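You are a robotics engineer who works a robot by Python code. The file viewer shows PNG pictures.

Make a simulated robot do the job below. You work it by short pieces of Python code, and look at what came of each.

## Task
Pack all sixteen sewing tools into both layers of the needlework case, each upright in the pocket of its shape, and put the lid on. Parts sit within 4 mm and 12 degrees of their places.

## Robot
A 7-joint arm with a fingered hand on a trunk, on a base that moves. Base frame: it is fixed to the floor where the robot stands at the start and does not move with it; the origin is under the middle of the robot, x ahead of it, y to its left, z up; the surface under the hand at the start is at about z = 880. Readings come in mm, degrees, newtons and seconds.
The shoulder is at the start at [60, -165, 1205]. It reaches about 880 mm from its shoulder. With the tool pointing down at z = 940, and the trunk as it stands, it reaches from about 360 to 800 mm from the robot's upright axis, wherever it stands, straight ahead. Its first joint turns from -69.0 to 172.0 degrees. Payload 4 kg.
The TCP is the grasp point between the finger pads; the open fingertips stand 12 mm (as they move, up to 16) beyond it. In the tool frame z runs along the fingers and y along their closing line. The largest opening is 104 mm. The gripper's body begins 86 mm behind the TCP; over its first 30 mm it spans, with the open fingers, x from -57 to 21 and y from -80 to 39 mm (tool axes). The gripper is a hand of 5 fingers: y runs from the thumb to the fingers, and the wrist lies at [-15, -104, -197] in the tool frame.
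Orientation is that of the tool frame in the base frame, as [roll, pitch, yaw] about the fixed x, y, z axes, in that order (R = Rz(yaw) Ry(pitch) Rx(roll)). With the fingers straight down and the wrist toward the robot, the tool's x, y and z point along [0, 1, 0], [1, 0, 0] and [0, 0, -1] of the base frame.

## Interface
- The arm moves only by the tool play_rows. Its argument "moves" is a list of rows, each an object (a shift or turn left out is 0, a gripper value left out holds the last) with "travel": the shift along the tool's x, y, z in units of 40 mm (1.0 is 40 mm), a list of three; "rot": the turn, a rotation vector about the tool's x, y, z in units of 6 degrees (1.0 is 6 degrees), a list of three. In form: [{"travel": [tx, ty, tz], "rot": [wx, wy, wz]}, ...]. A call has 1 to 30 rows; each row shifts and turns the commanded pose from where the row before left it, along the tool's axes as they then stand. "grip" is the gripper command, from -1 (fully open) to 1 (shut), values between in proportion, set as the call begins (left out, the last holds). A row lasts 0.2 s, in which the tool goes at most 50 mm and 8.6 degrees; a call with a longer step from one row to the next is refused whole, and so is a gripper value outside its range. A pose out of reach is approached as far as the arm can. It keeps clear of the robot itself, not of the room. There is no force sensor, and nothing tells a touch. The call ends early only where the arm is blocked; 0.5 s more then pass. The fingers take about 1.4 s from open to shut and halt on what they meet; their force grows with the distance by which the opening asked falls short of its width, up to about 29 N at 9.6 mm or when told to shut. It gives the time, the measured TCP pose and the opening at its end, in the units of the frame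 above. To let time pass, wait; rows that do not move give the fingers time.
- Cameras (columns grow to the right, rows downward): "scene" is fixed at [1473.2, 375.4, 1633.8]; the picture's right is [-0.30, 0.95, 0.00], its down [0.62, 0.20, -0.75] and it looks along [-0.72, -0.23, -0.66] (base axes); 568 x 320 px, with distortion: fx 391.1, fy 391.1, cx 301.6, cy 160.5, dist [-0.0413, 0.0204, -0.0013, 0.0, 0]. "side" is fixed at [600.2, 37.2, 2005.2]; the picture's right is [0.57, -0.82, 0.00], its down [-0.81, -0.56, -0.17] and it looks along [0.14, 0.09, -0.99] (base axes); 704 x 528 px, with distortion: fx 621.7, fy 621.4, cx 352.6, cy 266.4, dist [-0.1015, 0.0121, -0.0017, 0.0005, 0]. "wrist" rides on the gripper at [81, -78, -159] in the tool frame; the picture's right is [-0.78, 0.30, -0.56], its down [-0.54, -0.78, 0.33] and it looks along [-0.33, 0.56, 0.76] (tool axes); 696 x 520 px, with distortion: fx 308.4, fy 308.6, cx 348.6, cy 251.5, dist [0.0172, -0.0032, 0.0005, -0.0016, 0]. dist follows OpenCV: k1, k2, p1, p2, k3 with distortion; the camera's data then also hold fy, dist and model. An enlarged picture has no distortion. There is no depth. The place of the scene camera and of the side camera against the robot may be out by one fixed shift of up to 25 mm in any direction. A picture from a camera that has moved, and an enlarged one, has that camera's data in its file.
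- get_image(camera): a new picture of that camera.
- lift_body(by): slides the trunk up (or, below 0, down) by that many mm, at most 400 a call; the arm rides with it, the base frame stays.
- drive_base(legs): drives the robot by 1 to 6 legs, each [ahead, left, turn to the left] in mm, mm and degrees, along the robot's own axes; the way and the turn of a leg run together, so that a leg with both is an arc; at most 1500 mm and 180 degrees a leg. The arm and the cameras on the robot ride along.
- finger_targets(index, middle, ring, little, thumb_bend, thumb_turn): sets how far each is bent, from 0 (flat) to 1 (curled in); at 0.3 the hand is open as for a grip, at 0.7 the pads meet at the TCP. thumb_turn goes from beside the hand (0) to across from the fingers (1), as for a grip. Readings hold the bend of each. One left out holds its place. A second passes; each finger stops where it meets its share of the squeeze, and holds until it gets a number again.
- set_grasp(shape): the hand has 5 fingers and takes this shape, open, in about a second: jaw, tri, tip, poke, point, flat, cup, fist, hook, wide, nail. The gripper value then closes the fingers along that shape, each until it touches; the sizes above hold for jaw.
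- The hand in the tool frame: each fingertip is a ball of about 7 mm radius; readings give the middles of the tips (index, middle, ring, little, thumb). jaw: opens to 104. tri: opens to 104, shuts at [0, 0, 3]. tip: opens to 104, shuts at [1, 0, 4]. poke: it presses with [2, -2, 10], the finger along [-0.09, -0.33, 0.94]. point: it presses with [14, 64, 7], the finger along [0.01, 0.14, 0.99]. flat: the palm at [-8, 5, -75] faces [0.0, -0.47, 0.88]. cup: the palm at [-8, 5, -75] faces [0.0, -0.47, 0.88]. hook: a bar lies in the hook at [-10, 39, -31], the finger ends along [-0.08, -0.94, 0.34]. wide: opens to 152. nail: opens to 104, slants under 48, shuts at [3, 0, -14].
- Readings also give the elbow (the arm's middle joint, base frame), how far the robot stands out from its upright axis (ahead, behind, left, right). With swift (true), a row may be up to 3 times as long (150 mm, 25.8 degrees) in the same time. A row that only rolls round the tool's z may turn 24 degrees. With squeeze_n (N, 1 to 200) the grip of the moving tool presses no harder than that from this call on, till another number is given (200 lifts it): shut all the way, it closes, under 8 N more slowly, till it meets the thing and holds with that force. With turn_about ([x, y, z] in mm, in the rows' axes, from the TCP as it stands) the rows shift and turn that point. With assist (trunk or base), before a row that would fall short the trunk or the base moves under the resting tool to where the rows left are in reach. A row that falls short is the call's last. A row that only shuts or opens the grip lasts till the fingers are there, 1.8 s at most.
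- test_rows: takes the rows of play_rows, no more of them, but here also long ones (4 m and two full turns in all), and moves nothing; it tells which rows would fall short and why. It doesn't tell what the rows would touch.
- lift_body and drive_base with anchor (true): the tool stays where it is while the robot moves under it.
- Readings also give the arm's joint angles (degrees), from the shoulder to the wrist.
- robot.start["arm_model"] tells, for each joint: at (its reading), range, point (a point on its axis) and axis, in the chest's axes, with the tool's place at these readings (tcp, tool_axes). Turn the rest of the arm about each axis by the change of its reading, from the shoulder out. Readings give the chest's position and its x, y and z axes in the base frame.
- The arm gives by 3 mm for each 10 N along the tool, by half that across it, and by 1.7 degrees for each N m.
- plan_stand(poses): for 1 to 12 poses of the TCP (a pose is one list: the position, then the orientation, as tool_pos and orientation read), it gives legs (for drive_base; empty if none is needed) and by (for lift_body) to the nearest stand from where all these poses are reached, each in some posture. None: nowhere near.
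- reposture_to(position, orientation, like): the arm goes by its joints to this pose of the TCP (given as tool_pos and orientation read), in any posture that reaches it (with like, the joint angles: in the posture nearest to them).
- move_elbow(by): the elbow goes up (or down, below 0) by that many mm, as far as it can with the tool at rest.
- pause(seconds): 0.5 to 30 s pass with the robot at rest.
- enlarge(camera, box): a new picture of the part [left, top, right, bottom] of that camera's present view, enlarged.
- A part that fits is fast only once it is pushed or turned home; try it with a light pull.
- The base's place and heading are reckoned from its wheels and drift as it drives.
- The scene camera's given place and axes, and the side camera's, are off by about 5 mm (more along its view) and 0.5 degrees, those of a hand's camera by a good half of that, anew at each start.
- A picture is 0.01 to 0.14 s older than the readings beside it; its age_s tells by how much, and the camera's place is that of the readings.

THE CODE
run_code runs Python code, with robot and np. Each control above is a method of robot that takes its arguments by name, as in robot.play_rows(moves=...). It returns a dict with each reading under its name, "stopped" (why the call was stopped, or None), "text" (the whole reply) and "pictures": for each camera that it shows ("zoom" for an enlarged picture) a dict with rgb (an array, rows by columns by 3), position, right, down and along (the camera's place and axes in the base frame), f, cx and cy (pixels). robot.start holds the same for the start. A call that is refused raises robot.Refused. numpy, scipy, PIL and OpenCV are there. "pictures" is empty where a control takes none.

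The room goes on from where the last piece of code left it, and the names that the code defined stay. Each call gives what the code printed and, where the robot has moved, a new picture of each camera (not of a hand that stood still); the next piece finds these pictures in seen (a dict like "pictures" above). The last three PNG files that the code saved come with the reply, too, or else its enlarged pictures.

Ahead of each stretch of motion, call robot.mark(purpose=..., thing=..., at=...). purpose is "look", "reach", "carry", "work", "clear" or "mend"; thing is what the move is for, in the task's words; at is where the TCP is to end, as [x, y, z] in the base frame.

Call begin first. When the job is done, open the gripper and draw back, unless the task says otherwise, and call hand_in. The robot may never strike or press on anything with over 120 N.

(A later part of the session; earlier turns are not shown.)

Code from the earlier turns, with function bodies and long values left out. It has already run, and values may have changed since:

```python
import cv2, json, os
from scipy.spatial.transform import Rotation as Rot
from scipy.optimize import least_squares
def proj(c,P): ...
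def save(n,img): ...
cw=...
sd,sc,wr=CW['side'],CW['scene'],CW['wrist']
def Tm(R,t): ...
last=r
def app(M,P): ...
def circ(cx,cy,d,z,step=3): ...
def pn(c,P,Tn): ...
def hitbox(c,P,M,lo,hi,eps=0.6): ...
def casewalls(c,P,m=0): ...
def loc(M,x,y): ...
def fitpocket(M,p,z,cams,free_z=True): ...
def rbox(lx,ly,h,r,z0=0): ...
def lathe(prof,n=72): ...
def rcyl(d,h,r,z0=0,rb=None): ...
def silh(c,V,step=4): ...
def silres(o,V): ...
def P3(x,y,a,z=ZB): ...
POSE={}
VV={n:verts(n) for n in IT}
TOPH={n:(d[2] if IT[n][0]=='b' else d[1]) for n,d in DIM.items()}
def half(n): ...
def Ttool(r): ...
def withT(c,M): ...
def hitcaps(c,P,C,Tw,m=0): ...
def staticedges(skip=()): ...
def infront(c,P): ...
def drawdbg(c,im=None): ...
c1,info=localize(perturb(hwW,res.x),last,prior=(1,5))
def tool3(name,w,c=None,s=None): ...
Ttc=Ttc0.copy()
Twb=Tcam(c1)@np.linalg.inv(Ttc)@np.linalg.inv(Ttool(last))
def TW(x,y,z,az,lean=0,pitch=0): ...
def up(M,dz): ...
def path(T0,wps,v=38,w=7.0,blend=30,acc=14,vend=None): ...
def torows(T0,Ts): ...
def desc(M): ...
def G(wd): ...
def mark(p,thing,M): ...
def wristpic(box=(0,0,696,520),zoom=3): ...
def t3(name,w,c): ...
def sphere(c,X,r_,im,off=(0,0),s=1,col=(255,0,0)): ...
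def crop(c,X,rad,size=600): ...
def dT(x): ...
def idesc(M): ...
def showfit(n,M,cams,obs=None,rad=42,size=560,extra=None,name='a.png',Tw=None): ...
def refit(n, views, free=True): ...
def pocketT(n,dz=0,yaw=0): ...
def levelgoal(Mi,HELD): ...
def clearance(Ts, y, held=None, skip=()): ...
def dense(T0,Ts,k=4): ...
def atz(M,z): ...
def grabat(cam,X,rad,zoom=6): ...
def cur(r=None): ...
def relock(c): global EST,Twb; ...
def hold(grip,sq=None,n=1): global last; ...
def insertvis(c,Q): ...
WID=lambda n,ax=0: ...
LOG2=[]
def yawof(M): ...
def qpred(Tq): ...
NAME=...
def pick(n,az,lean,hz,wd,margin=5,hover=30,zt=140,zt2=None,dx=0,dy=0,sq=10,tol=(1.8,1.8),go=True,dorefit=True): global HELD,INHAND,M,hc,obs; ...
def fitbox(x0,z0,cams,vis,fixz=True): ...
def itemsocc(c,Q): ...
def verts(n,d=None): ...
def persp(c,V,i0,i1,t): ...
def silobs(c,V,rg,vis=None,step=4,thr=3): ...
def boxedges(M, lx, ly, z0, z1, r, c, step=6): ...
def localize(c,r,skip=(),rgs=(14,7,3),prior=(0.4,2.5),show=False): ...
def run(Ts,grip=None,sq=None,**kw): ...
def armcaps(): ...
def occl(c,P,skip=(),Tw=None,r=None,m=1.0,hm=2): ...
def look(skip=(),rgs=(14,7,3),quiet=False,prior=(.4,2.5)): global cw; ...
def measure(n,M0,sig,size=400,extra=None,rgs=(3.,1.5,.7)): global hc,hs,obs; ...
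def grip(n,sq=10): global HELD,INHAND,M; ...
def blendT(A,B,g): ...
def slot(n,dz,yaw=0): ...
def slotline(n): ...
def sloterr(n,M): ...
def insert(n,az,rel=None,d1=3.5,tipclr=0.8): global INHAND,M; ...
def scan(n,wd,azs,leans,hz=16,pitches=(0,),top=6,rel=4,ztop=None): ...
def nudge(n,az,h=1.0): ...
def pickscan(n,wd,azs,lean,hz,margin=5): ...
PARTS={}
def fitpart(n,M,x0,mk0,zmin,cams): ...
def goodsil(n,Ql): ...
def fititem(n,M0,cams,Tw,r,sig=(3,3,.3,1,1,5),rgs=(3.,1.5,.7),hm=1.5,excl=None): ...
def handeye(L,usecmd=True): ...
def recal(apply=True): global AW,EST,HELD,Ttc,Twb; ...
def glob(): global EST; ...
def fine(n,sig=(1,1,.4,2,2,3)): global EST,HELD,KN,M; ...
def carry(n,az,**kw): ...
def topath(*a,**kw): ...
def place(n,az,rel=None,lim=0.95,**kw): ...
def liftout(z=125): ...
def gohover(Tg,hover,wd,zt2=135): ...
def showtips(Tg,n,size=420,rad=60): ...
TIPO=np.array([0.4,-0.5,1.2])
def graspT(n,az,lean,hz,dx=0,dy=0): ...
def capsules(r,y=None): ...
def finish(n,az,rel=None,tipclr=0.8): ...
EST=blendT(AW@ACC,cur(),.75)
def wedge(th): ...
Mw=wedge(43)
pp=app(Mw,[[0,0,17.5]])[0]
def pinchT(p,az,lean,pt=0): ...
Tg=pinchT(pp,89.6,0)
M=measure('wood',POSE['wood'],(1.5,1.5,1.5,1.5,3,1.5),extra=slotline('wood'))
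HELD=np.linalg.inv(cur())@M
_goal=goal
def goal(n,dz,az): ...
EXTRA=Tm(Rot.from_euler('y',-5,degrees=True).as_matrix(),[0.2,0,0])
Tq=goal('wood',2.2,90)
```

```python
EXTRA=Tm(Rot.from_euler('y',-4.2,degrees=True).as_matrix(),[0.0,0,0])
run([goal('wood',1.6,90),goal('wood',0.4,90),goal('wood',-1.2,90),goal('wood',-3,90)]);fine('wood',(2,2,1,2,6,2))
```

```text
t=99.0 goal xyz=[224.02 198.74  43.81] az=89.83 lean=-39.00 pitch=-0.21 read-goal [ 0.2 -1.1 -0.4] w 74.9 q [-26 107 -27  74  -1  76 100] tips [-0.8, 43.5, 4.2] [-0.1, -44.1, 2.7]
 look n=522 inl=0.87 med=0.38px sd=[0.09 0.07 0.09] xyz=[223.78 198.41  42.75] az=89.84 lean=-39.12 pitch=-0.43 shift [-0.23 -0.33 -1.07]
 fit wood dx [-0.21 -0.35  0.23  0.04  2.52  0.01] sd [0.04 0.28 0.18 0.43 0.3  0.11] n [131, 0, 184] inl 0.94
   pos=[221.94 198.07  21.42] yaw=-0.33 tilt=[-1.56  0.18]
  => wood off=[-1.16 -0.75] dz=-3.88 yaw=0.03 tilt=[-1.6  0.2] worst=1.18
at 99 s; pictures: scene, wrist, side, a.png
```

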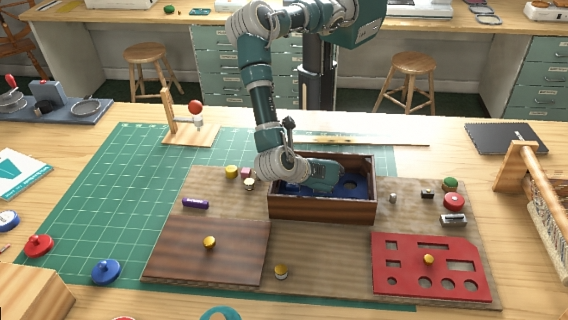

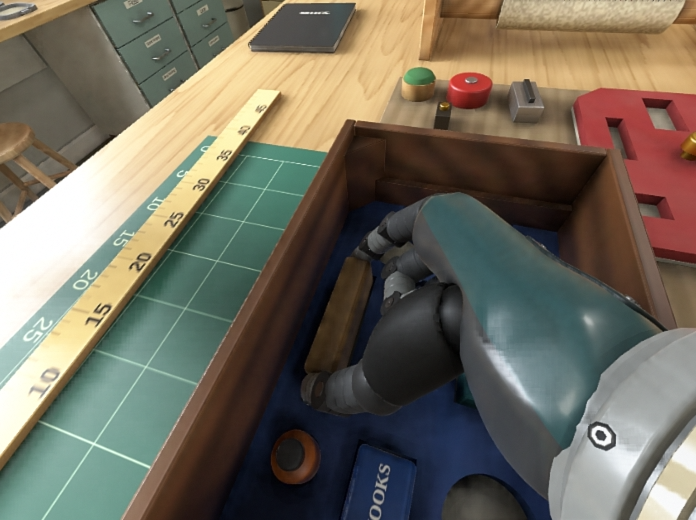

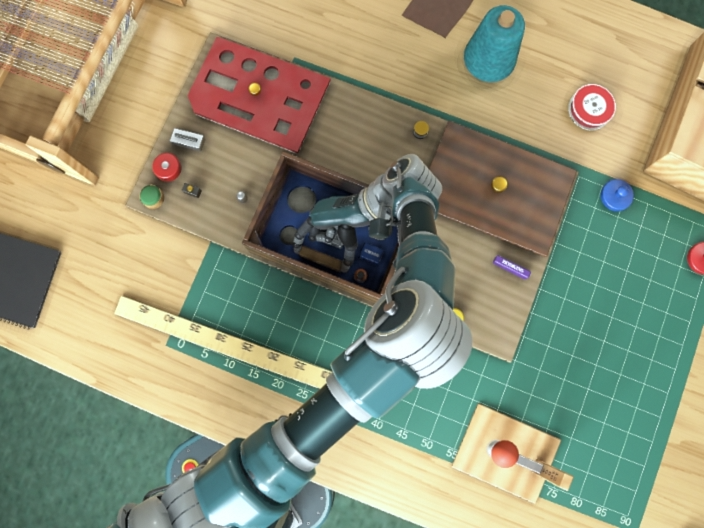

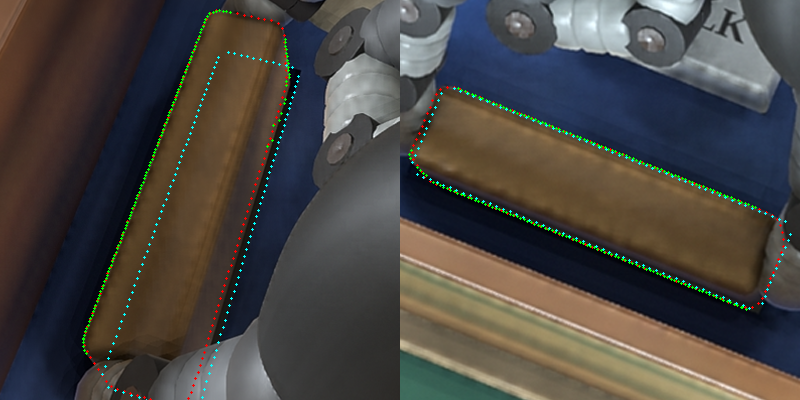

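```python
T1=cur();T1[:3,3]=[224.6,198.9,41.6];T2=T1.copy();T2[2,3]=40.6;print(clearance([T2],49,None,('wood',)))
run([T1,T2]);mark('clear',NAME['wood'],up(T2,100));hold(G(85));INHAND=None;EXTRA=np.eye(4)
POSE['wood']=slot('wood',-11);look(skip=('wood',));M=measure('wood',POSE['wood'],(1,1,3,2,3,2),extra=slotline('wood'));sloterr('wood',M);POSE['wood']=M
```

```text
{'chalk': 2.2, 'needles': 3.8, 'bottle': 7.2, 'wall': 17.2, 'hooks': 17.6}
t=99.6 goal xyz=[224.6 198.9  40.6] az=89.83 lean=-39.05 pitch=-0.31 read-goal [-0.8 -0.5 -1.1] w 74.9 q [-26 107 -26  74  -1  76 100] tips [-0.8, 43.5, 4.2] [-0.1, -44.1, 2.7]
t=101.2 None w 84.1 tips [-0.5, 49.1, 3.7] [-0.3, -50.0, 3.2]
 look n=526 inl=0.87 med=0.39px sd=[0.09 0.07 0.09] xyz=[224.14 198.88  40.93] az=89.85 lean=-39.12 pitch=-0.43 shift [-0.46 -0.02  0.33]
 fit wood dx [-0.84 -0.1  -0.18 -0.2   0.16 -0.04] sd [0.17 0.15 0.18 0.44 1.5  0.12] n [139, 0, 118] inl 0.94
   pos=[222.22 198.66  14.12] yaw=-0.40 tilt=[0.16 0.2 ]
  => wood off=[-0.88 -0.15] dz=-11.18 yaw=-0.04 tilt=[0.2 0.2] worst=0.91
at 101 s; pictures: scene, wrist, side, a.png
```

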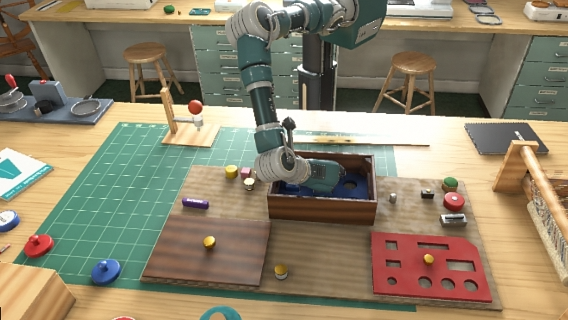

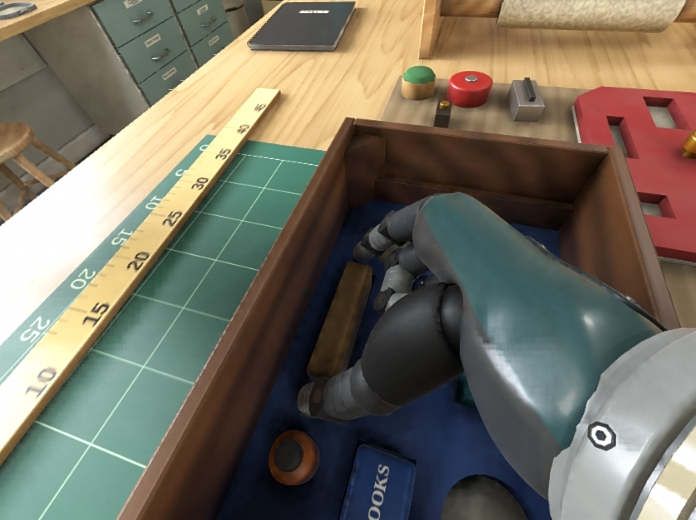

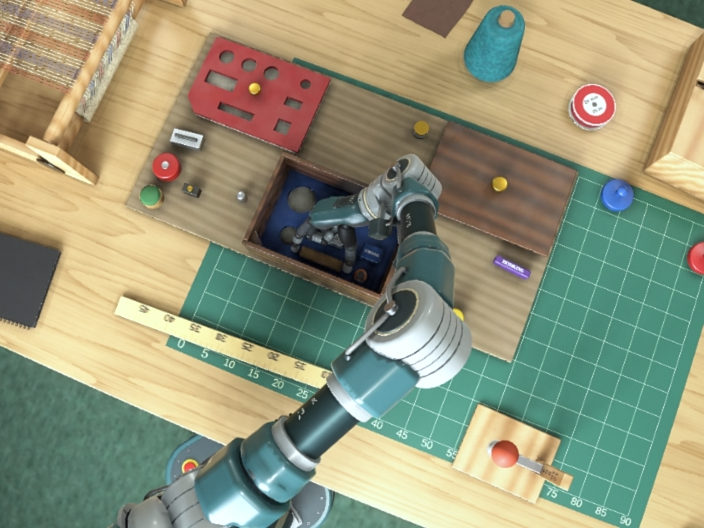

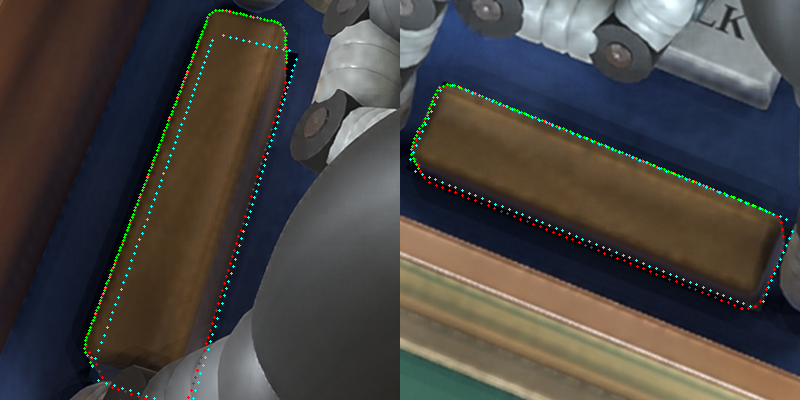

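```python
def insert(n,az,rel=None,d1=3.5,tipclr=0.8):
    z0=(np.linalg.inv(slot(n,0))@cur()@HELD)[2,3]
    Ta=goal(n,max(z0,.9),az);Tb=goal(n,-d1,az)
    run([Ta,goal(n,min(z0,.9)-1.3,az),Tb]);w_,dz,tl=fine(n,(1.5,1.5,1.5,5,5,3))
    if dz>-d1+1.1 or tl>2.8 or w_>1.5: print('NOT IN');return False
    return finish(n,az,rel,tipclr)
print('wax');scan('wax',34,range(15,61,5),[-25,-20,-15,-10,-5],hz=17.5,top=5,rel=3.5)
print('tape');scan('tape',50,range(-55,-29,5),[-25,-20,-15,-10],hz=16,pitches=(-3,0,3),top=4,rel=3);scan('tape',50,range(120,151,5),[15,20,25,30],hz=16,pitches=(-3,0,3),top=4,rel=3)
print('cushion');scan('cushion',41,range(35,71,5),[20,25,30,35],hz=15.5,pitches=(-3,0,3),top=5,rel=3)
pickscan('wax',34,[0,15,30],-18,17.5)
save('a.png',np.zeros((8,8,3),np.uint8))
```

```text
wax
(5.7, 25, -25, 0, {'wall': 5.7, 'wood': 6.5, 'chalk': 10.1, 'needles': 16.5}) [ 27 113 -69 117  37  -5  98] 0.1
(5.3, 30, -20, 0, {'wood': 5.3, 'wall': 6.7, 'chalk': 16.2, 'needles': 19.7}) [ 15 115 -59 117  32  -4 100] 0.3
(4.4, 30, -15, 0, {'wall': 4.4, 'wood': 6.2}) [ 11 116 -55 119  31 -10 101] 0.1
(4.4, 35, -10, 0, {'wall': 4.4, 'wood': 4.7}) [  5 118 -49 119  28 -10 101] 0.2
(4.3, 30, -25, 0, {'wood': 4.3, 'wall': 8.0, 'chalk': 11.5, 'needles': 14.5}) [ 18 114 -63 114  36   1  98] 0.0
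tape
(6.4, -40, -20, 0, {'wall': 6.4, 'needles': 13.6, 'chalk': 15.1}) [ 30  90 -50 116  39 -81 138] 0.0
(6.3, -40, -25, -3, {'wall': 6.3, 'needles': 8.5, 'chalk': 10.0}) [ 45  94 -68 118  37 -73 143] 0.0
(6.3, -40, -25, 0, {'wall': 6.3, 'chalk': 9.7, 'needles': 9.8}) [ 48  92 -71 118  35 -77 144] 0.0
(6.0, -35, -25, 3, {'wall': 6.0, 'needles': 10.9, 'chalk': 11.6}) [ 48  93 -73 119  31 -75 143] 0.0
(8.1, 140, 25, 0, {'wall': 8.1, 'needles': 10.4}) [ -9 100 -22  81 -23  58  43] 0.1
(8.0, 140, 30, 0, {'wall': 8.0, 'needles': 8.8}) [  0 101 -33  83 -17  54  35] 0.1
(7.8, 140, 25, 3, {'wall': 7.8, 'needles': 9.1}) [-12  97 -17  78 -23  62  42] 0.0
(7.6, 140, 30, 3, {'wall': 7.6, 'needles': 7.7}) [ -2  99 -31  80 -17  58  34] 0.1
cushion
(3.2, 55, 25, -3, {'wall': 3.2, 'hooks': 4.4, 'needles': 7.7}) [ 17 120 -68 114  10 -15  75] 0.3
(3.1, 55, 25, 0, {'hooks': 3.1, 'wall': 3.7, 'needles': 8.7}) [ 27 119 -75 114  10 -14  70] 0.0
(3.0, 60, 30, -3, {'wall': 3.0, 'hooks': 4.0, 'needles': 5.9}) [ 24 119 -73 115   6 -18  69] 0.0
(2.9, 60, 25, -3, {'wall': 2.9, 'hooks': 5.9, 'needles': 6.8}) [ 21 120 -71 112   9 -10  71] 0.0
(2.7, 55, 30, -3, {'hooks': 2.7, 'wall': 4.5, 'needles': 6.8}) [ 19 119 -69 116   8 -22  73] 0.0
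0 {} [  39  133 -113  106   65   20   68] 0.0
15 {'pink': 17.9} [  30  128 -112   99   54   35   73] 0.1
30 {'pink': 10.8} [  26  124 -110   91   45   47   72] 0.0
at 101 s; pictures: a.png
```

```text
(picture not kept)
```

```python
def pick(n,az,lean,hz,wd,margin=5,hover=24,zt=140,zt2=None,dx=0,dy=0,sq=10,tol=(1.9,2.2),go=True,dorefit=True):
    global EST
    Tg=graspT(n,az,lean,hz,dx,dy);mark('reach',NAME[n],Tg)
    if go:
        Ts=topath(Tg,hover,zt,zt2);cl=clearance(dense(cur(),Ts)[8:],last['gripper_width']/2+7.3);print(' way',cl)
        if min(list(cl.values())+[9])<0.5: raise RuntimeError('way not clear')
        run(Ts)
    pred=cur();look(rgs=(20,10,5,3))
    if dorefit:
        refit(n,[(sd,None,None),(sc,None,None),(cw,cur(),last)]);Tg=graspT(n,az,lean,hz,dx,dy)
    EST=blendT(pred,cur(),.7)
    print(' clearance',clearance([Tg,up(Tg,8),up(Tg,16)],wd/2+7+margin,None,(n,)))
    dw=wd+2*margin-last['gripper_width']
    Ts=path(cur(),[Tg],v=14,acc=7)
    if abs(dw)>14: Ts=path(cur(),[Tg],v=8,acc=2.5,vend=6)
    run(Ts,grip=G(wd+2*margin) if abs(dw)>3 else None)
    look();e=(np.linalg.inv(Tg)@cur())[:3,3];print(' off in tool',e.round(2))
    if abs(e[0])>tol[0] or abs(e[1])>tol[1] or abs(e[2])>1.8:
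        EST=blendT(Tg,cur(),.7);run([Tg,Tg]);look()
    grip(n,sq)
def held_ok(n,wd):
    ok=wd-9<last['gripper_width']<wd+3 and np.degrees(np.linalg.norm(POSE[n][:2,2]))<6
    if not ok: print('GRIP DOUBTFUL')
    return ok
recal()
pick('wax',26,-22,17.3,34,hover=30)
if held_ok('wax',34): place('wax',28,rel=41)
```

```text
X [-0.34 -0.08 -0.87  0.    0.05 -0.01] sd [0.26 0.26 0.57 0.06 0.06 0.08] rms [0.54 0.74 0.66 0.48 0.61 0.71]
 way {'wall': 17.8}
t=105.6 goal xyz=[212.68 -57.6   59.24] az=26.00 lean=-22.00 pitch=-0.00 read-goal [ 0.9 -0.5  0.8] w 85.5 q [  28  128 -110   92   41   49   81] tips [-0.1, 49.9, 3.7] [0.0, -51.2, 3.3]
 look n=843 inl=0.86 med=0.27px sd=[0.08 0.07 0.09] xyz=[212.47 -58.95  59.72] az=25.88 lean=-21.90 pitch=0.02 shift [-0.21 -1.34  0.48]
 refit wax [211.38 -56.07   0.    34.    23.7    2.  ] -> [211.37 -56.03  -0.    33.85  23.55   1.79] inl 0.96
 clearance {'pink': 12.7}
t=107.3 goal xyz=[212.67 -57.56  29.24] az=26.00 lean=-22.00 pitch=-0.00 read-goal [-1.8 -0.5 -0. ] w 44.1 q [  31  125 -113   91   42   47   78] tips [0.5, 28.2, 3.8] [-0.3, -28.9, 2.7]
 look n=763 inl=0.88 med=0.31px sd=[0.07 0.06 0.11] xyz=[212.72 -56.18  28.81] az=25.86 lean=-21.90 pitch=0.03 shift [ 0.05  1.38 -0.44]
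 off in tool [0.97 0.65 0.86]
t=108.9 None w 27.9 tips [0.9, 20.9, 3.9] [0.8, -22.9, 3.0]
 look n=721 inl=0.87 med=0.31px sd=[0.07 0.06 0.11] xyz=[212.77 -56.22  28.89] az=25.87 lean=-21.89 pitch=0.04 shift [ 0.05 -0.05  0.09]
 fit wax dx [ 0.57  0.43 -0.04 -0.7   0.76 -0.  ] sd [0.09 0.07 0.16 0.56 0.73 0.01] n [71, 73, 93] inl 0.91
   pos=[211.74 -55.78   8.17] yaw=-0.00 tilt=[0.76 0.7 ]
 carry 19 {'wall': 8.5, 'pink': 10.7, 'wood': 14.4} release {'wall': 6.2, 'wood': 7.3, 'chalk': 15.2, 'needles': 19.7} (array([ 24, 115, -64, 118,  51,  -5,  83]), np.float64(0.0))
t=113.7 goal xyz=[242.32 268.03  51.03] az=28.00 lean=-22.18 pitch=1.03 read-goal [-1.2  0.8 -1.6] w 27.7 q [ 26 115 -66 119  46  -6  87] tips [0.9, 20.9, 3.9] [0.8, -22.9, 3.0]
 look n=847 inl=0.83 med=0.23px sd=[0.07 0.09 0.09] xyz=[242.07 268.34  50.75] az=28.00 lean=-22.30 pitch=1.30 shift [-0.25  0.31 -0.29]
 fit wax dx [ 0.06 -0.16 -0.19 -0.21  0.25  0.  ] sd [0.11 0.1  0.16 1.01 1.05 0.01] n [71, 32, 53] inl 0.99
   pos=[241.36 268.87  29.83] yaw=2.13 tilt=[ 0.06 -0.01]
  => wax off=[-0.18  0.18] dz=4.53 yaw=0.00 tilt=[ 0.1 -0. ] worst=0.26
t=114.4 goal xyz=[242.23 268.16  47.82] az=28.00 lean=-22.27 pitch=1.35 read-goal [ 1.3 -0.6  0.9] w 27.7 q [ 26 115 -66 118  46  -6  87] tips [0.9, 20.9, 3.9] [0.8, -22.9, 3.0]
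 look n=853 inl=0.84 med=0.24px sd=[0.07 0.09 0.09] xyz=[242.2  266.75  48.5 ] az=27.99 lean=-22.29 pitch=1.29 shift [-0.02 -1.41  0.68]
 fit wax dx [-0.02 -0.01 -0.02 -0.15 -0.01  0.  ] sd [0.11 0.1  0.16 1.01 1.04 0.01] n [71, 32, 53] inl 1.00
   pos=[241.48 267.23  27.57] yaw=2.13 tilt=[0.05 0.15]
  => wax off=[-0.05 -1.46] dz=2.27 yaw=0.00 tilt=[0.  0.2] worst=1.46
t=115.0 goal xyz=[242.25 268.16  47.44] az=28.00 lean=-22.40 pitch=1.41 read-goal [ 1.5 -0.6 -0.4] w 27.7 q [ 26 115 -67 118  46  -6  87] tips [0.9, 20.9, 3.9] [0.8, -22.9, 3.0]
 look n=842 inl=0.85 med=0.24px sd=[0.07 0.09 0.09] xyz=[242.03 267.47  47.08] az=28.01 lean=-22.33 pitch=1.32 shift [-0.21 -0.69 -0.36]
 fit wax dx [ 0.01 -0.02 -0.01  0.09 -0.16  0.  ] sd [0.1  0.1  0.15 0.99 1.04 0.01] n [71, 32, 52] inl 1.00
   pos=[241.37 267.97  26.12] yaw=2.14 tilt=[-0.12  0.02]
  => wax off=[-0.17 -0.72] dz=0.82 yaw=0.00 tilt=[-0.1  0. ] worst=0.74
t=116.1 goal xyz=[242.25 268.18  42.75] az=28.00 lean=-22.40 pitch=1.22 read-goal [-1.3  1.1 -0.9] w 27.6 q [ 28 114 -68 118  45  -7  87] tips [0.9, 20.9, 3.9] [0.8, -22.9, 3.0]
 look n=822 inl=0.86 med=0.23px sd=[0.07 0.08 0.09] xyz=[243.07 268.61  42.26] az=28.01 lean=-22.28 pitch=1.35 shift [ 0.82  0.43 -0.49]
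 fit wax dx [-0.1  -0.04  0.15 -0.57  1.23  0.  ] sd [0.35 0.22 0.75 1.84 2.87 0.01] n [52, 0, 41] inl 0.99
   pos=[242.01 268.89  21.46] yaw=2.14 tilt=[1.04 0.67]
  => wax off=[0.47 0.21] dz=-3.84 yaw=0.00 tilt=[1.  0.7] worst=0.51
 depth 8.6
t=117.0 goal xyz=[242.23 268.17  37.5 ] az=28.00 lean=-22.38 pitch=2.58 read-goal [-0.4 -0.1  2.8] w 27.1 q [ 35 112 -74 118  41  -8  87] tips [0.9, 20.9, 3.9] [0.8, -22.9, 3.0]
t=118.5 None w 41.5 tips [-0.1, 27.9, 4.0] [0.9, -29.9, 2.5]
 look n=812 inl=0.89 med=0.23px sd=[0.07 0.08 0.09] xyz=[241.5  268.48  38.08] az=27.98 lean=-22.57 pitch=2.56 shift [-0.72  0.31  0.58]
 fit wax dx [ 0.37  0.84 -0.66 -0.89  0.1   0.  ] sd [0.27 0.15 0.56 1.45 1.69 0.01] n [69, 0, 57] inl 1.00
   pos=[241.86 269.32  13.64] yaw=2.13 tilt=[0.06 0.89]
  => wax off=[0.32 0.63] dz=-11.66 yaw=0.00 tilt=[0.1 0.9] worst=0.70
at 119 s; pictures: scene, wrist, side, a.png
```

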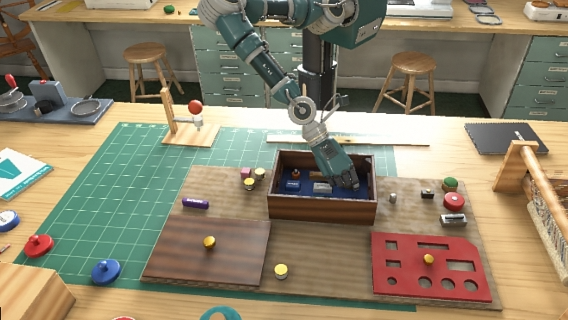

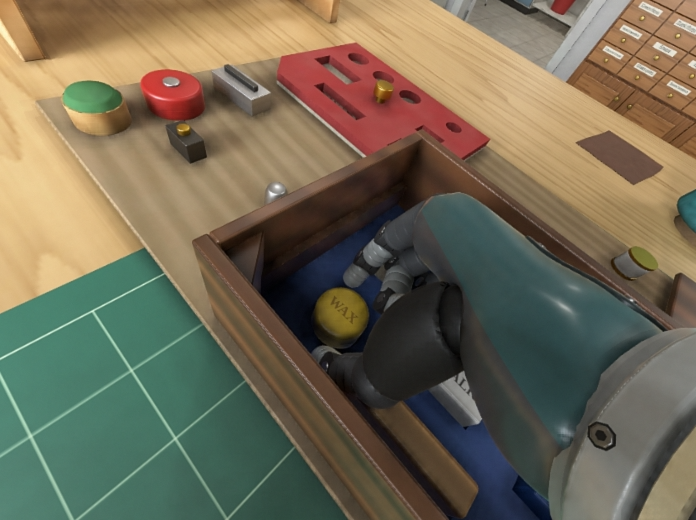

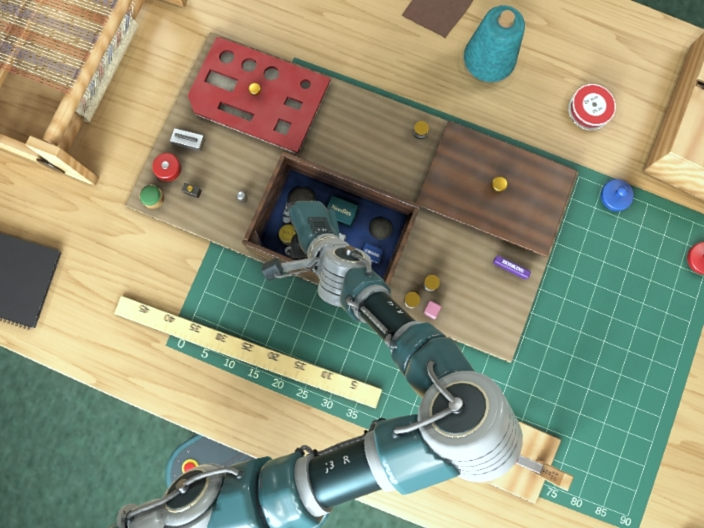

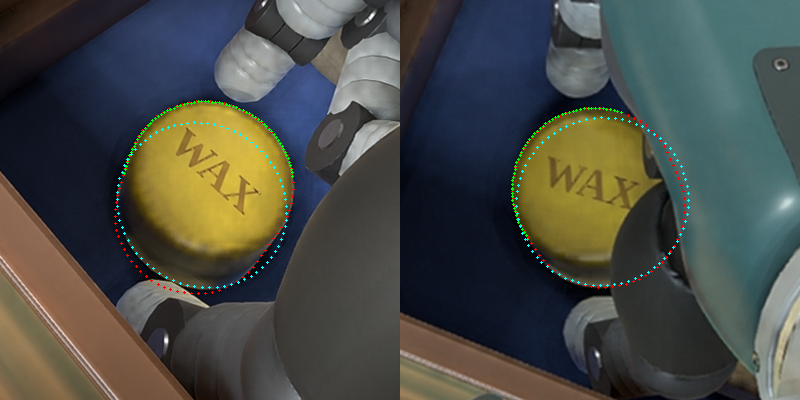

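```python
TIPO=TIPO+[-0.34,-0.08,-0.87]
def recal():
    global Ttc,HELD,EST,AW,Twb,TIPO
    AW,x,e=handeye(LOG2[-90:]);Ttc=dT(x)@Ttc;HELD=dT(x)@HELD;EST=EST@np.linalg.inv(dT(x));Twb=EST@np.linalg.inv(Ttool(last));TIPO=TIPO+x[:3]
pickscan('tape',50,[-45,-35,35,50],-20,16)
scan('tape',50,[-44,-40,-36],[-23,-20,-17],hz=16,top=3,rel=3)
def dry(n,az,lean,hz,az2,hover=26):
    Tg=graspT(n,az,lean,hz);Ts=topath(Tg,hover)+[Tg];H=np.linalg.inv(Tg)@POSE[n]
    global HELD
    HELD=H;Tp=goal(n,-8,az2);T2=path(Tg,[atz(Tg,140),atz(Tp,140),Tp],v=45,w=8.4,acc=30)
    al=(Ts[::2]+[Tg]+T2[1::2]+[Tp])[-30:]
    t=robot.test_rows(moves=torows(cur(),al))['text'];print(t.split('fingertips')[0][:400]);return t.startswith('every row')
dry('tape',-38,-20,16,-40);save('a.png',np.zeros((8,8,3),np.uint8))
```

```text
-45 {'cushion': 9.6, 'black': 9.8, 'silver': 17.2} [  71   45  -82   87   40 -102  144] 0.1
-35 {'cushion': 4.3, 'black': 11.7, 'silver': 11.8} [ 69  49 -79  92  36 -97 136] 0.0
35 {'silver': 5.8, 'cushion': 10.7, 'black': 13.3} [ 34  55 -29  92  53 -59  45] 0.1
50 {'black': 7.2, 'silver': 10.3} [-64 126  27  85 136 -12   4] 0.2
(6.8, -40, -23, 0, {'wall': 6.8, 'needles': 11.9, 'chalk': 12.3}) [  86   92 -107  117   37  -79  140] 0.1
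(6.8, -40, -20, 0, {'wall': 6.8, 'needles': 14.2, 'chalk': 15.6}) [  82   90 -102  116   39  -81  137] 0.1
(6.6, -40, -17, 0, {'wall': 6.6, 'needles': 15.7, 'chalk': 18.8}) [ 79  89 -97 115  42 -83 134] 0.0
every row is in reach
at 119 s; pictures: scene, wrist, side, a.png
```

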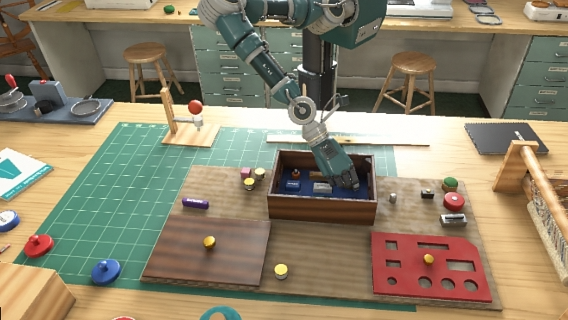

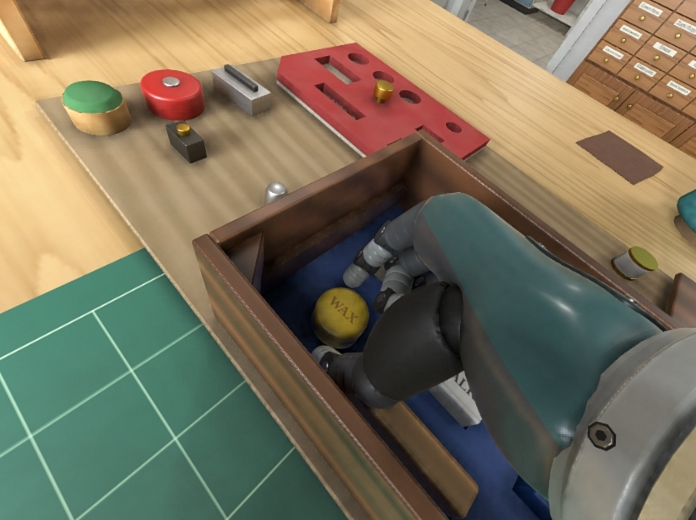

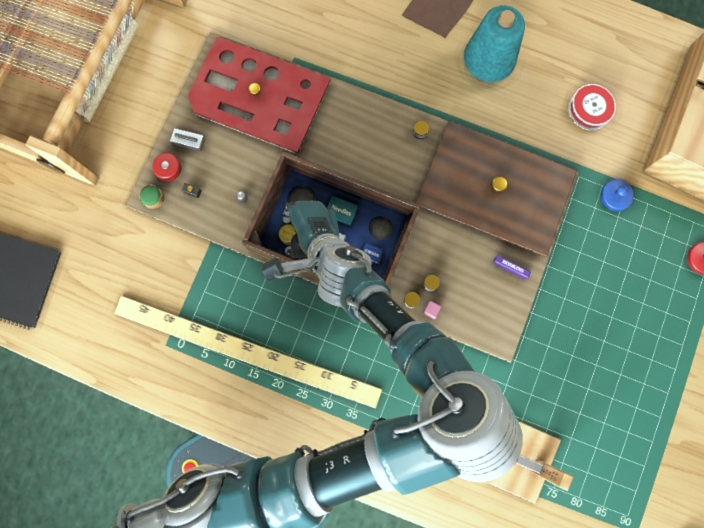

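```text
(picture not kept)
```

```python
pick('tape',42,-20,16,50,hover=26)
if held_ok('tape',50): place('tape',-40,rel=56)
```

```text
way {'wall': 6.3, 'tape': 9.7}
t=121.8 goal xyz=[278.55 530.75  53.31] az=42.00 lean=-20.00 pitch=-0.00 read-goal [ 0.  -0.9 -2.6] w 39.7 q [-52 138   7  92  43   2 117] tips [-0.1, 27.9, 4.0] [-0.1, -28.9, 3.1]
 look n=181 inl=0.90 med=0.48px sd=[0.79 0.86 0.27] xyz=[278.55 530.9   53.05] az=42.20 lean=-19.71 pitch=0.33 shift [ 0.01  0.15 -0.26]
 refit tape [277.32 531.25   0.    49.76  21.54   2.21] -> [277.36 531.21   0.    49.71  21.6    2.22] inl 0.98
 clearance {'silver': 10.2, 'black': 10.4, 'cushion': 15.1}
t=123.4 goal xyz=[278.59 530.71  27.31] az=42.00 lean=-20.00 pitch=-0.00 read-goal [-0.2 -0.3  0.8] w 61.5 q [-57 136  10  90  42   1 115] tips [-0.1, 37.0, 3.6] [0.1, -38.7, 3.2]
 look n=234 inl=0.88 med=0.40px sd=[0.09 0.52 0.18] xyz=[278.55 529.66  27.03] az=42.16 lean=-20.27 pitch=-0.34 shift [-0.05 -1.05 -0.27]
 off in tool [-0.8  -0.74  0.  ]
t=125.2 None w 41.7 tips [0.0, 25.8, 4.1] [0.1, -31.3, 3.2]
 look n=180 inl=0.84 med=0.40px sd=[0.09 0.19 0.17] xyz=[279.11 529.9   26.89] az=42.15 lean=-20.26 pitch=-0.30 shift [ 0.56  0.24 -0.14]
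 fit tape dx [-1.46 -1.17  0.7  -0.33  0.35  0.  ] sd [0.07 0.08 0.16 0.57 0.48 0.01] n [162, 29, 30] inl 0.96
   pos=[275.81 529.95   8.9 ] yaw=-0.00 tilt=[0.35 0.33]
 carry 22 {'wall': 9.3, 'cushion': 14.6, 'silver': 14.6, 'black': 17.1} release {'wall': 8.0, 'needles': 14.0, 'chalk': 15.9} (array([-12, 101, -13, 118,  44, -74, 145]), np.float64(0.0))
t=130.0 goal xyz=[311.86 271.08  48.31] az=-40.00 lean=-20.27 pitch=0.18 read-goal [-0.2 -0.6 -1.6] w 41.0 q [-21 111 -12 118  47 -66 154] tips [0.0, 25.8, 4.1] [-1.2, -31.6, 2.7]
 look n=578 inl=0.89 med=0.38px sd=[0.08 0.07 0.08] xyz=[310.95 269.93  48.17] az=-39.93 lean=-20.41 pitch=0.24 shift [-0.91 -1.15 -0.15]
 fit tape dx [ 0.34  0.02  0.06 -0.   -0.28  0.  ] sd [0.07 0.07 0.14 0.53 0.52 0.01] n [163, 94, 54] inl 0.83
   pos=[310.78 272.72  30.22] yaw=-82.08 tilt=[-0.17  0.2 ]
  => tape off=[-0.78 -1.54] dz=4.92 yaw=0.00 tilt=[-0.2  0.2] worst=1.72
t=130.8 goal xyz=[311.79 271.4   44.84] az=-40.00 lean=-20.46 pitch=-0.03 read-goal [ 1.1 -0.5  1. ] w 41.0 q [-22 111 -11 118  47 -67 154] tips [0.0, 25.8, 4.1] [-1.2, -31.6, 2.7]
 look n=564 inl=0.88 med=0.38px sd=[0.08 0.08 0.08] xyz=[312.38 271.37  44.7 ] az=-39.92 lean=-20.52 pitch=0.17 shift [ 0.58 -0.02 -0.14]
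 fit tape dx [-0.01 -0.05  0.18 -0.48 -0.03 -0.  ] sd [0.07 0.07 0.13 0.53 0.49 0.01] n [161, 75, 53] inl 0.92
   pos=[312.04 274.18  26.93] yaw=-82.07 tilt=[0.27 0.17]
  => tape off=[ 0.47 -0.07] dz=1.63 yaw=0.00 tilt=[0.3 0.2] worst=0.47
t=131.8 goal xyz=[311.82 271.39  39.56] az=-40.00 lean=-20.83 pitch=0.27 read-goal [-2.5  0.6 -0.4] w 41.0 q [-21 107 -10 118  45 -69 151] tips [0.0, 25.8, 4.1] [-1.2, -31.6, 2.7]
 look n=540 inl=0.85 med=0.33px sd=[0.08 0.08 0.09] xyz=[311.38 271.99  39.53] az=-39.90 lean=-20.53 pitch=0.16 shift [-0.44  0.6  -0.03]
 fit tape dx [-0.06  0.01 -0.06  0.31  0.25  0.  ] sd [0.08 0.08 0.15 0.57 0.76 0.01] n [119, 65, 53] inl 0.88
   pos=[311.12 274.94  21.7 ] yaw=-82.05 tilt=[ 0.   -0.13]
  => tape off=[-0.46  0.68] dz=-3.60 yaw=0.00 tilt=[ 0.  -0.1] worst=0.82
 depth 5.4
t=132.5 goal xyz=[311.83 271.35  37.73] az=-40.00 lean=-20.43 pitch=0.25 read-goal [ 2.4  0.9 -0.4] w 41.4 q [-22 106  -9 117  45 -69 151] tips [0.0, 25.8, 4.1] [-1.2, -31.6, 2.7]
t=134.0 None w 59.1 tips [0.0, 35.3, 3.9] [0.0, -39.4, 3.2]
 look n=536 inl=0.86 med=0.34px sd=[0.07 0.08 0.08] xyz=[312.06 271.48  37.02] az=-39.89 lean=-20.50 pitch=0.08 shift [ 0.23  0.13 -0.71]
 fit tape dx [0.38 0.25 0.3  0.11 0.44 0.  ] sd [0.08 0.07 0.13 0.56 0.64 0.01] n [135, 56, 49] inl 0.90
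   pos=[311.89 274.02  14.6 ] yaw=-82.15 tilt=[-0.05 -0.45]
  => tape off=[ 0.32 -0.23] dz=-10.70 yaw=0.00 tilt=[-0.  -0.4] worst=0.39
at 134 s; pictures: scene, wrist, side, a.png
```

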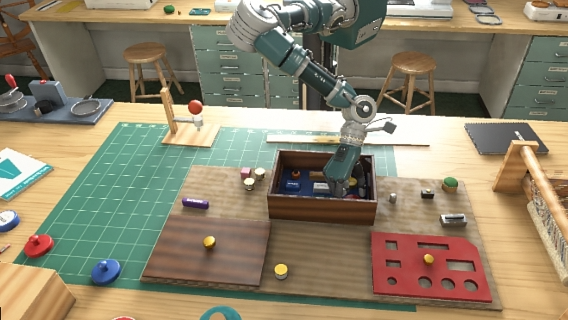

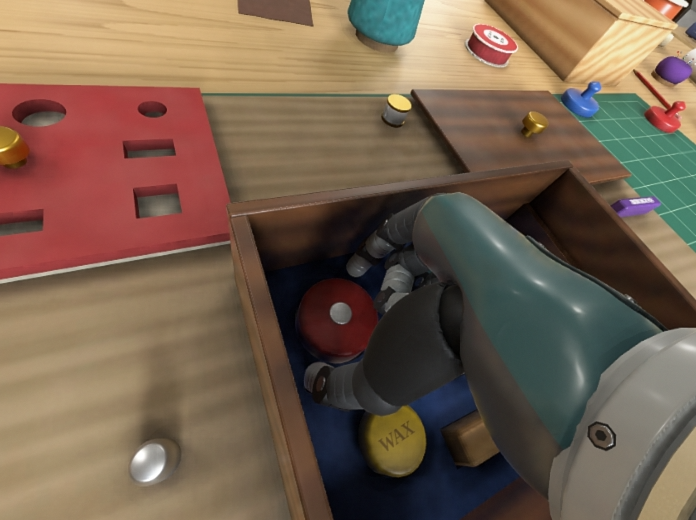

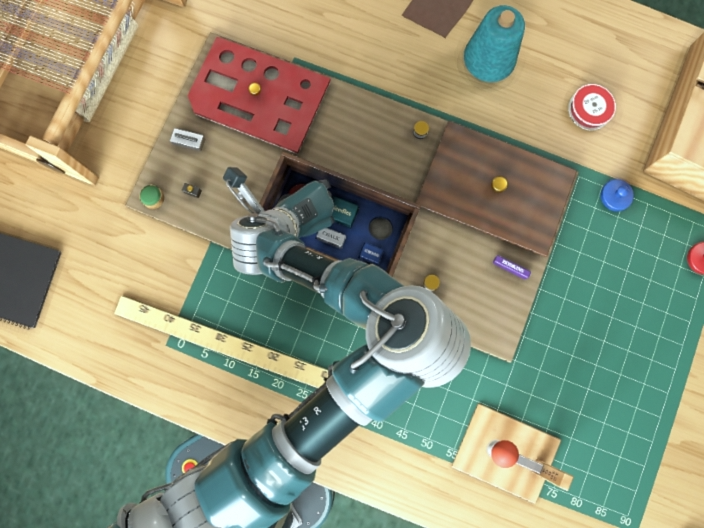

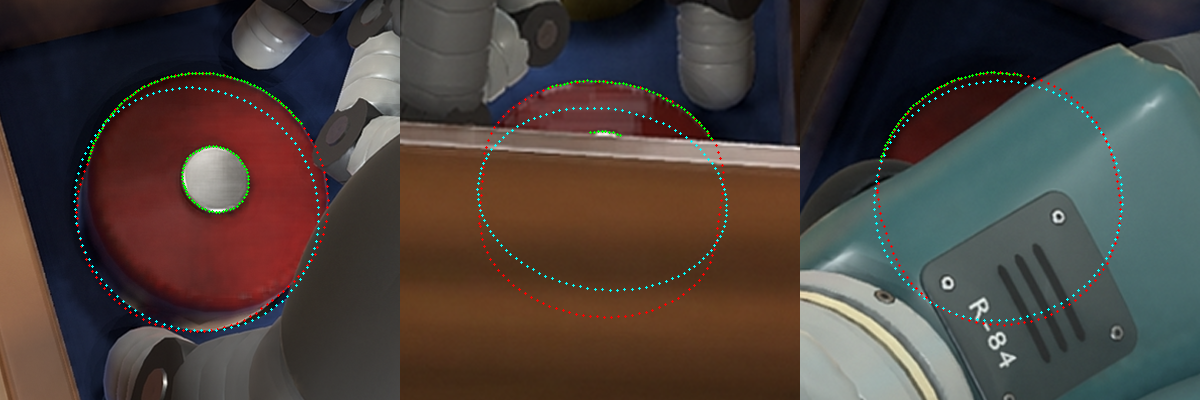

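```python
scan('cushion',41,[50,53,56,59,62],[23,26,29],hz=18.5,pitches=(-3,-1.5,0),top=4,rel=2.5)
pickscan('cushion',41,[40,56],(26,-1.5),15.5)
Tg=graspT('cushion',50,(26,-1.5),15.5);mark('reach',NAME['cushion'],Tg)
Ts=topath(Tg,28);cl=clearance(dense(cur(),Ts)[4:],37.5);print(cl)
el=[app(Tg,[[81,-78,-159],[-15,-104,-197]])];print(el)
if min(cl.values())>1:
    run(Ts);pred=cur();look(rgs=(20,10,5,3),skip=('cushion',))
    X=POSE['cushion'][:3,3]+[0,0,12];ims=[]
    for c in (cw,sc,c1):
        d=crop(c,X,32,450);im=d['rgb'].copy()
        for u in proj(d,app(POSE['cushion'],np.vstack([circ(0,0,41,z,2)[0] for z in (0,21)]))): cv2.circle(im,tuple(np.round(u).astype(int)),1,(255,0,0),-1)
        ims.append(im)
    save('a.png',np.hstack(ims))
```

```text
(5.5, 53, 26, -3, {'wall': 5.5, 'hooks': 5.7, 'needles': 10.2}) [  2 125 -61 115 -10 -17 103] 0.0
(5.3, 53, 26, -1.5, {'wall': 5.3, 'hooks': 5.3, 'needles': 10.6}) [  4 124 -63 115 -14 -17 106] 0.0
(5.0, 53, 26, 0, {'hooks': 5.0, 'wall': 5.0, 'needles': 11.0}) [  7 124 -65 115 -19 -18 109] 0.0
(5.0, 53, 29, -3, {'hooks': 5.0, 'wall': 5.5, 'needles': 9.8}) [ -1 125 -59 116 -11 -22 104] 0.0
40 {} [-64 145  34 102  58 -61  84] 14.2
56 {} [-63 145  30 105  49 -52  79] 0.0
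{'wall': 4.5, 'tape': 6.1, 'cushion': 15.3, 'needles': 19.8}
[array([[ 57.39, 570.61, 135.89],
       [ 94.43, 506.89, 212.73]])]
t=139.1 goal xyz=[214.66 534.99  54.7 ] az=49.34 lean=26.01 pitch=-1.35 read-goal [-1.2 -3.4 -0.5] w 57.2 q [-61 143  34 106  54 -60  78] tips [0.0, 35.3, 3.9] [0.4, -37.7, 2.9]
 look n=100 inl=0.90 med=0.44px sd=[0.37 0.5  0.49] xyz=[214.22 533.29  53.32] az=49.32 lean=25.85 pitch=-1.68 shift [-0.45 -1.7  -1.38]
at 139 s; pictures: scene, wrist, side, a.png
```

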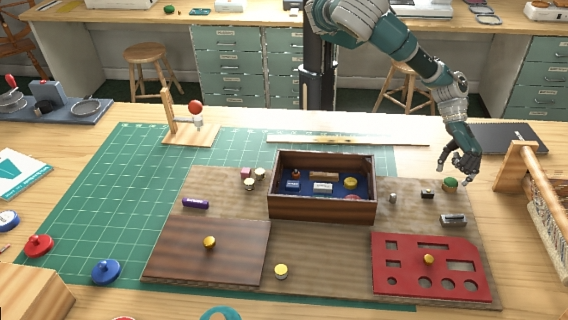

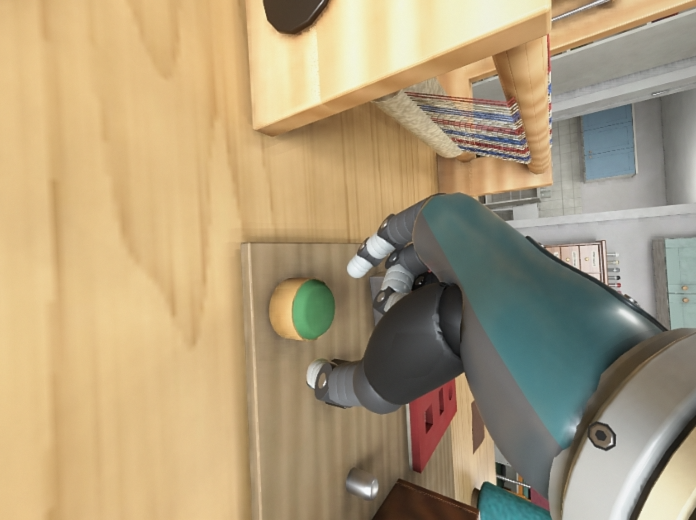

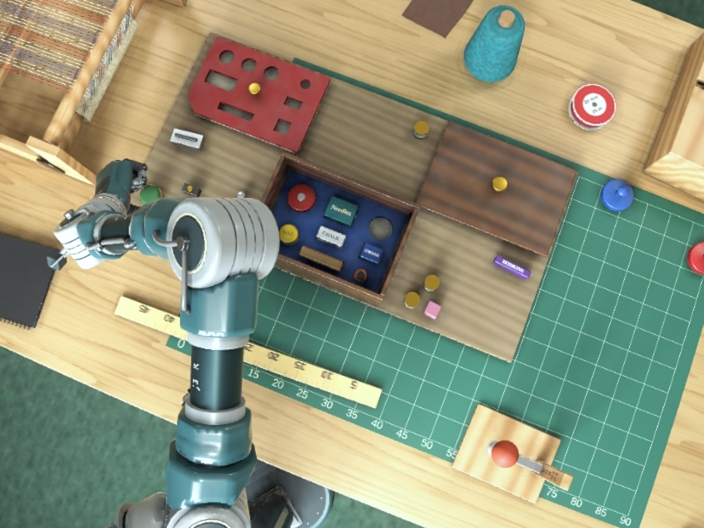

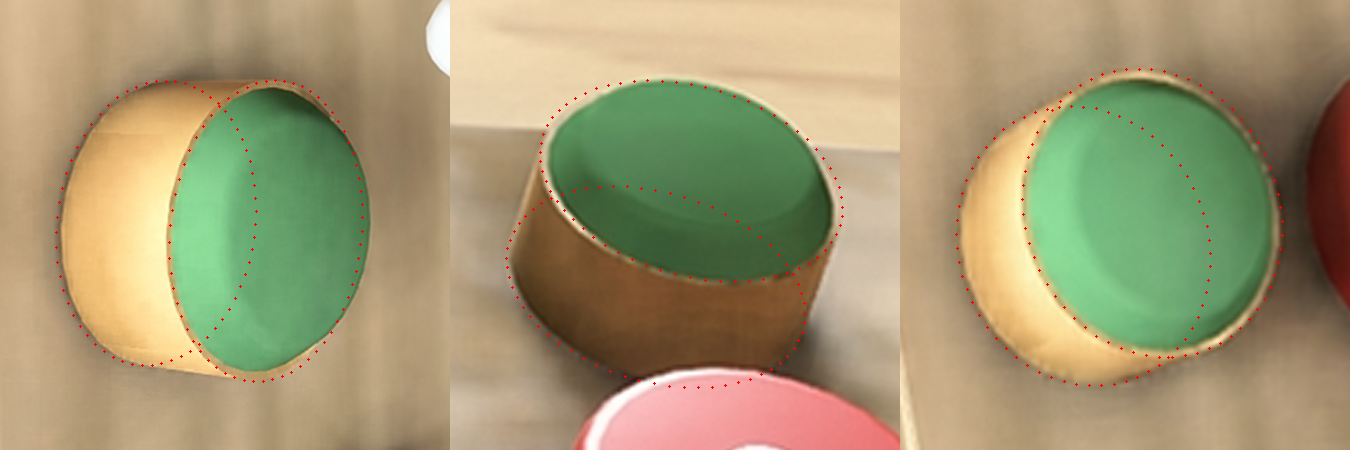

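```python
def dome(x): return lathe([(x[0]/2,x[1]),(x[2]/2,x[3]),(x[2]/4,x[3]+(x[4]-x[3])*.75),(1,x[4])])
def body(x): return np.vstack([rcyl(x[5],x[1],.5,0,x[6]),dome(x)])
x=np.array([38.6,20.5,31,25.3,28,41,2,215.3,533.6]);x0=x.copy();cams=[sd,sc,c1,cw]
for rg in (5,3,2.5):
    Mx=P3(x[7],x[8],0);vis=lambda c,Q,uv,nn:~hitbox(c,Q,P3(277.3,531.2,0),(-25,-25,0),(25,25,24))
    o1=[silobs(c,app(Mx,body(x)),rg,vis,step=3) for c in cams];o2=[silobs(c,app(Mx,dome(x)),rg,vis,step=3) for c in cams]
    res=least_squares(lambda x:np.concatenate([silres(o,app(P3(x[7],x[8],0),body(x))) for o in o1]+[silres(o,app(P3(x[7],x[8],0),dome(x))) for o in o2]+[(x-x0)*.5]),x,loss='cauchy',f_scale=.5);x=res.x
print(x.round(2),np.mean(np.abs(res.fun)<1))
VV['cushion']=body(x);PARTS['cushion']=(dome(x),0);POSE['cushion']=P3(x[7],x[8],0);TOPH['cushion']=x[4]
_good2=goodsil
def goodsil(n,Ql): return np.ones(len(Ql),bool) if n=='cushion' else _good2(n,Ql)
EST=pred
pick('cushion',50,(26,-2),15.3,41,go=False,dorefit=False)
if held_ok('cushion',41): place('cushion',53,rel=46)
```

```text
[ 38.74  20.19  32.23  25.59  28.    41.01   1.51 215.38 533.66] 0.9003021148036254
 look n=180 inl=0.91 med=0.29px sd=[0.27 0.27 0.34] xyz=[214.2  533.29  53.33] az=49.33 lean=25.85 pitch=-1.69 shift [-0.47 -1.7  -1.37]
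 clearance {}
t=140.4 goal xyz=[214.76 535.09  26.5 ] az=49.12 lean=26.01 pitch=-1.80 read-goal [1.  0.7 1. ] w 50.5 q [-65 144  34 104  51 -59  80] tips [-0.1, 32.0, 3.7] [0.1, -33.5, 2.3]
 look n=145 inl=0.92 med=0.23px sd=[0.33 0.29 0.39] xyz=[216.03 534.43  27.37] az=49.30 lean=25.90 pitch=-1.64 shift [ 1.28 -0.66  0.87]
 off in tool [-1.64  0.31 -0.18]
t=141.6 None w 38.7 tips [0.3, 23.9, 2.9] [-0.3, -25.7, 3.1]
 look n=87 inl=0.85 med=0.26px sd=[0.23 0.23 0.28] xyz=[215.97 534.22  27.37] az=49.29 lean=25.91 pitch=-1.63 shift [-0.07 -0.22  0.  ]
 fit cushion dx [-0.46  0.41 -0.02 -0.39 -1.09  0.  ] sd [0.06 0.07 0.06 0.41 0.28 0.01] n [208, 190, 87] inl 0.78
   pos=[215.21 533.97   8.19] yaw=0.00 tilt=[-1.09  0.39]
 carry 22 {'wall': 6.4, 'hooks': 16.0, 'needles': 19.9} release {'wall': 2.7, 'hooks': 7.4, 'needles': 10.5} (array([ 14, 123, -66, 114,   4, -13,  83]), np.float64(0.0))
t=147.3 goal xyz=[315.74 122.42  49.46] az=53.00 lean=24.83 pitch=-2.05 read-goal [ 0.5 -3.7  1.2] w 36.3 q [-30  41  57 115  47 -76 -30] tips [0.3, 23.9, 2.9] [-0.3, -25.7, 3.1]
 elbow [-53. -57. 110.]
 look n=507 inl=0.72 med=0.51px sd=[0.09 0.14 0.09] xyz=[316.85 120.47  50.76] az=53.07 lean=25.05 pitch=-1.85 shift [ 1.11 -1.95  1.29]
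 fit cushion dx [ 0.91 -0.65  0.37 -0.48  0.81  0.  ] sd [0.21 0.07 0.17 0.39 0.28 0.01] n [199, 21, 0] inl 0.99
   pos=[316.57 119.56  31.96] yaw=3.75 tilt=[0.49 0.51]
  => cushion off=[ 1.96 -2.66] dz=6.66 yaw=0.00 tilt=[0.5 0.5] worst=3.30
t=148.2 goal xyz=[314.74 122.97  45.71] az=53.00 lean=25.14 pitch=-1.15 read-goal [ 1.3  1.8 -0.7] w 36.3 q [-30  40  56 115  47 -75 -30] tips [0.3, 23.9, 2.9] [-0.3, -25.7, 3.1]
 elbow [-59. -60.  98.]
 look n=488 inl=0.73 med=0.52px sd=[0.08 0.15 0.1 ] xyz=[315.91 123.16  46.14] az=53.06 lean=25.07 pitch=-1.16 shift [1.17 0.19 0.43]
 fit cushion dx [ 0.06 -0.01 -0.04 -0.12 -0.04  0.  ] sd [0.22 0.07 0.17 0.42 0.29 0.01] n [199, 13, 0] inl 0.94
   pos=[315.85 122.4   27.29] yaw=3.74 tilt=[0.01 0.08]
  => cushion off=[1.22 0.17] dz=1.99 yaw=0.00 tilt=[0.  0.1] worst=1.24
t=148.7 goal xyz=[314.68 122.96  45.35] az=53.00 lean=25.03 pitch=-1.09 read-goal [ 0.4 -0.9 -0. ] w 36.3 q [-30  40  56 115  47 -75 -30] tips [0.3, 23.9, 2.9] [-0.3, -25.7, 3.1]
 elbow [-57. -59. 100.]
 look n=483 inl=0.73 med=0.54px sd=[0.08 0.15 0.1 ] xyz=[315.02 123.88  44.99] az=53.07 lean=25.04 pitch=-1.16 shift [ 0.34  0.92 -0.36]
 fit cushion dx [-0.04 -0.01  0.03 -0.02  0.02  0.  ] sd [0.24 0.08 0.18 0.4  0.29 0.01] n [201, 11, 0] inl 0.95
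   pos=[314.91 123.11  26.17] yaw=3.75 tilt=[0.06 0.08]
  => cushion off=[0.28 0.88] dz=0.87 yaw=0.00 tilt=[0.1 0.1] worst=0.93
t=149.6 goal xyz=[314.72 122.98  40.62] az=53.00 lean=25.04 pitch=-1.06 read-goal [-0.8  1.5 -1.8] w 36.3 q [-30  39  56 115  46 -74 -30] tips [0.3, 23.9, 2.9] [-0.3, -25.7, 3.1]
 elbow [-60. -56.  98.]
 look n=470 inl=0.78 med=0.56px sd=[0.08 0.15 0.1 ] xyz=[313.86 123.37  41.01] az=53.04 lean=24.98 pitch=-1.20 shift [-0.86  0.4   0.39]
 fit cushion dx [-0.05  0.    0.02  0.02  0.02  0.  ] sd [0.36 0.1  0.24 0.46 0.32 0.01] n [133, 9, 0] inl 0.96
   pos=[313.67 122.6   22.22] yaw=3.71 tilt=[0.16 0.06]
  => cushion off=[-0.96  0.37] dz=-3.08 yaw=0.00 tilt=[0.2 0.1] worst=1.03
 depth 6.9
t=150.2 goal xyz=[314.76 122.98  37.19] az=53.00 lean=25.07 pitch=-1.06 read-goal [-0.2  0.9  2.7] w 36.3 q [-30  39  56 115  46 -74 -30] tips [-1.3, 23.1, 3.1] [-0.3, -25.7, 3.1]
 elbow [-62. -58. 100.]
t=151.7 None w 45.3 tips [-1.0, 29.9, 3.7] [-0.1, -30.7, 2.7]
 look n=442 inl=0.79 med=0.55px sd=[0.08 0.14 0.1 ] xyz=[313.85 123.06  37.27] az=53.01 lean=24.99 pitch=-0.92 shift [-0.91  0.08  0.08]
 fit cushion dx [-0.59 -1.2  -0.04  0.12 -0.2  -0.  ] sd [0.19 0.1  0.13 0.47 0.28 0.01] n [150, 19, 0] inl 0.98
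   pos=[314.16 121.02  14.26] yaw=3.68 tilt=[-0.19 -0.13]
  => cushion off=[-0.46 -1.21] dz=-11.04 yaw=0.00 tilt=[-0.2 -0.1] worst=1.29
at 152 s; pictures: scene, wrist, side, a.png
```

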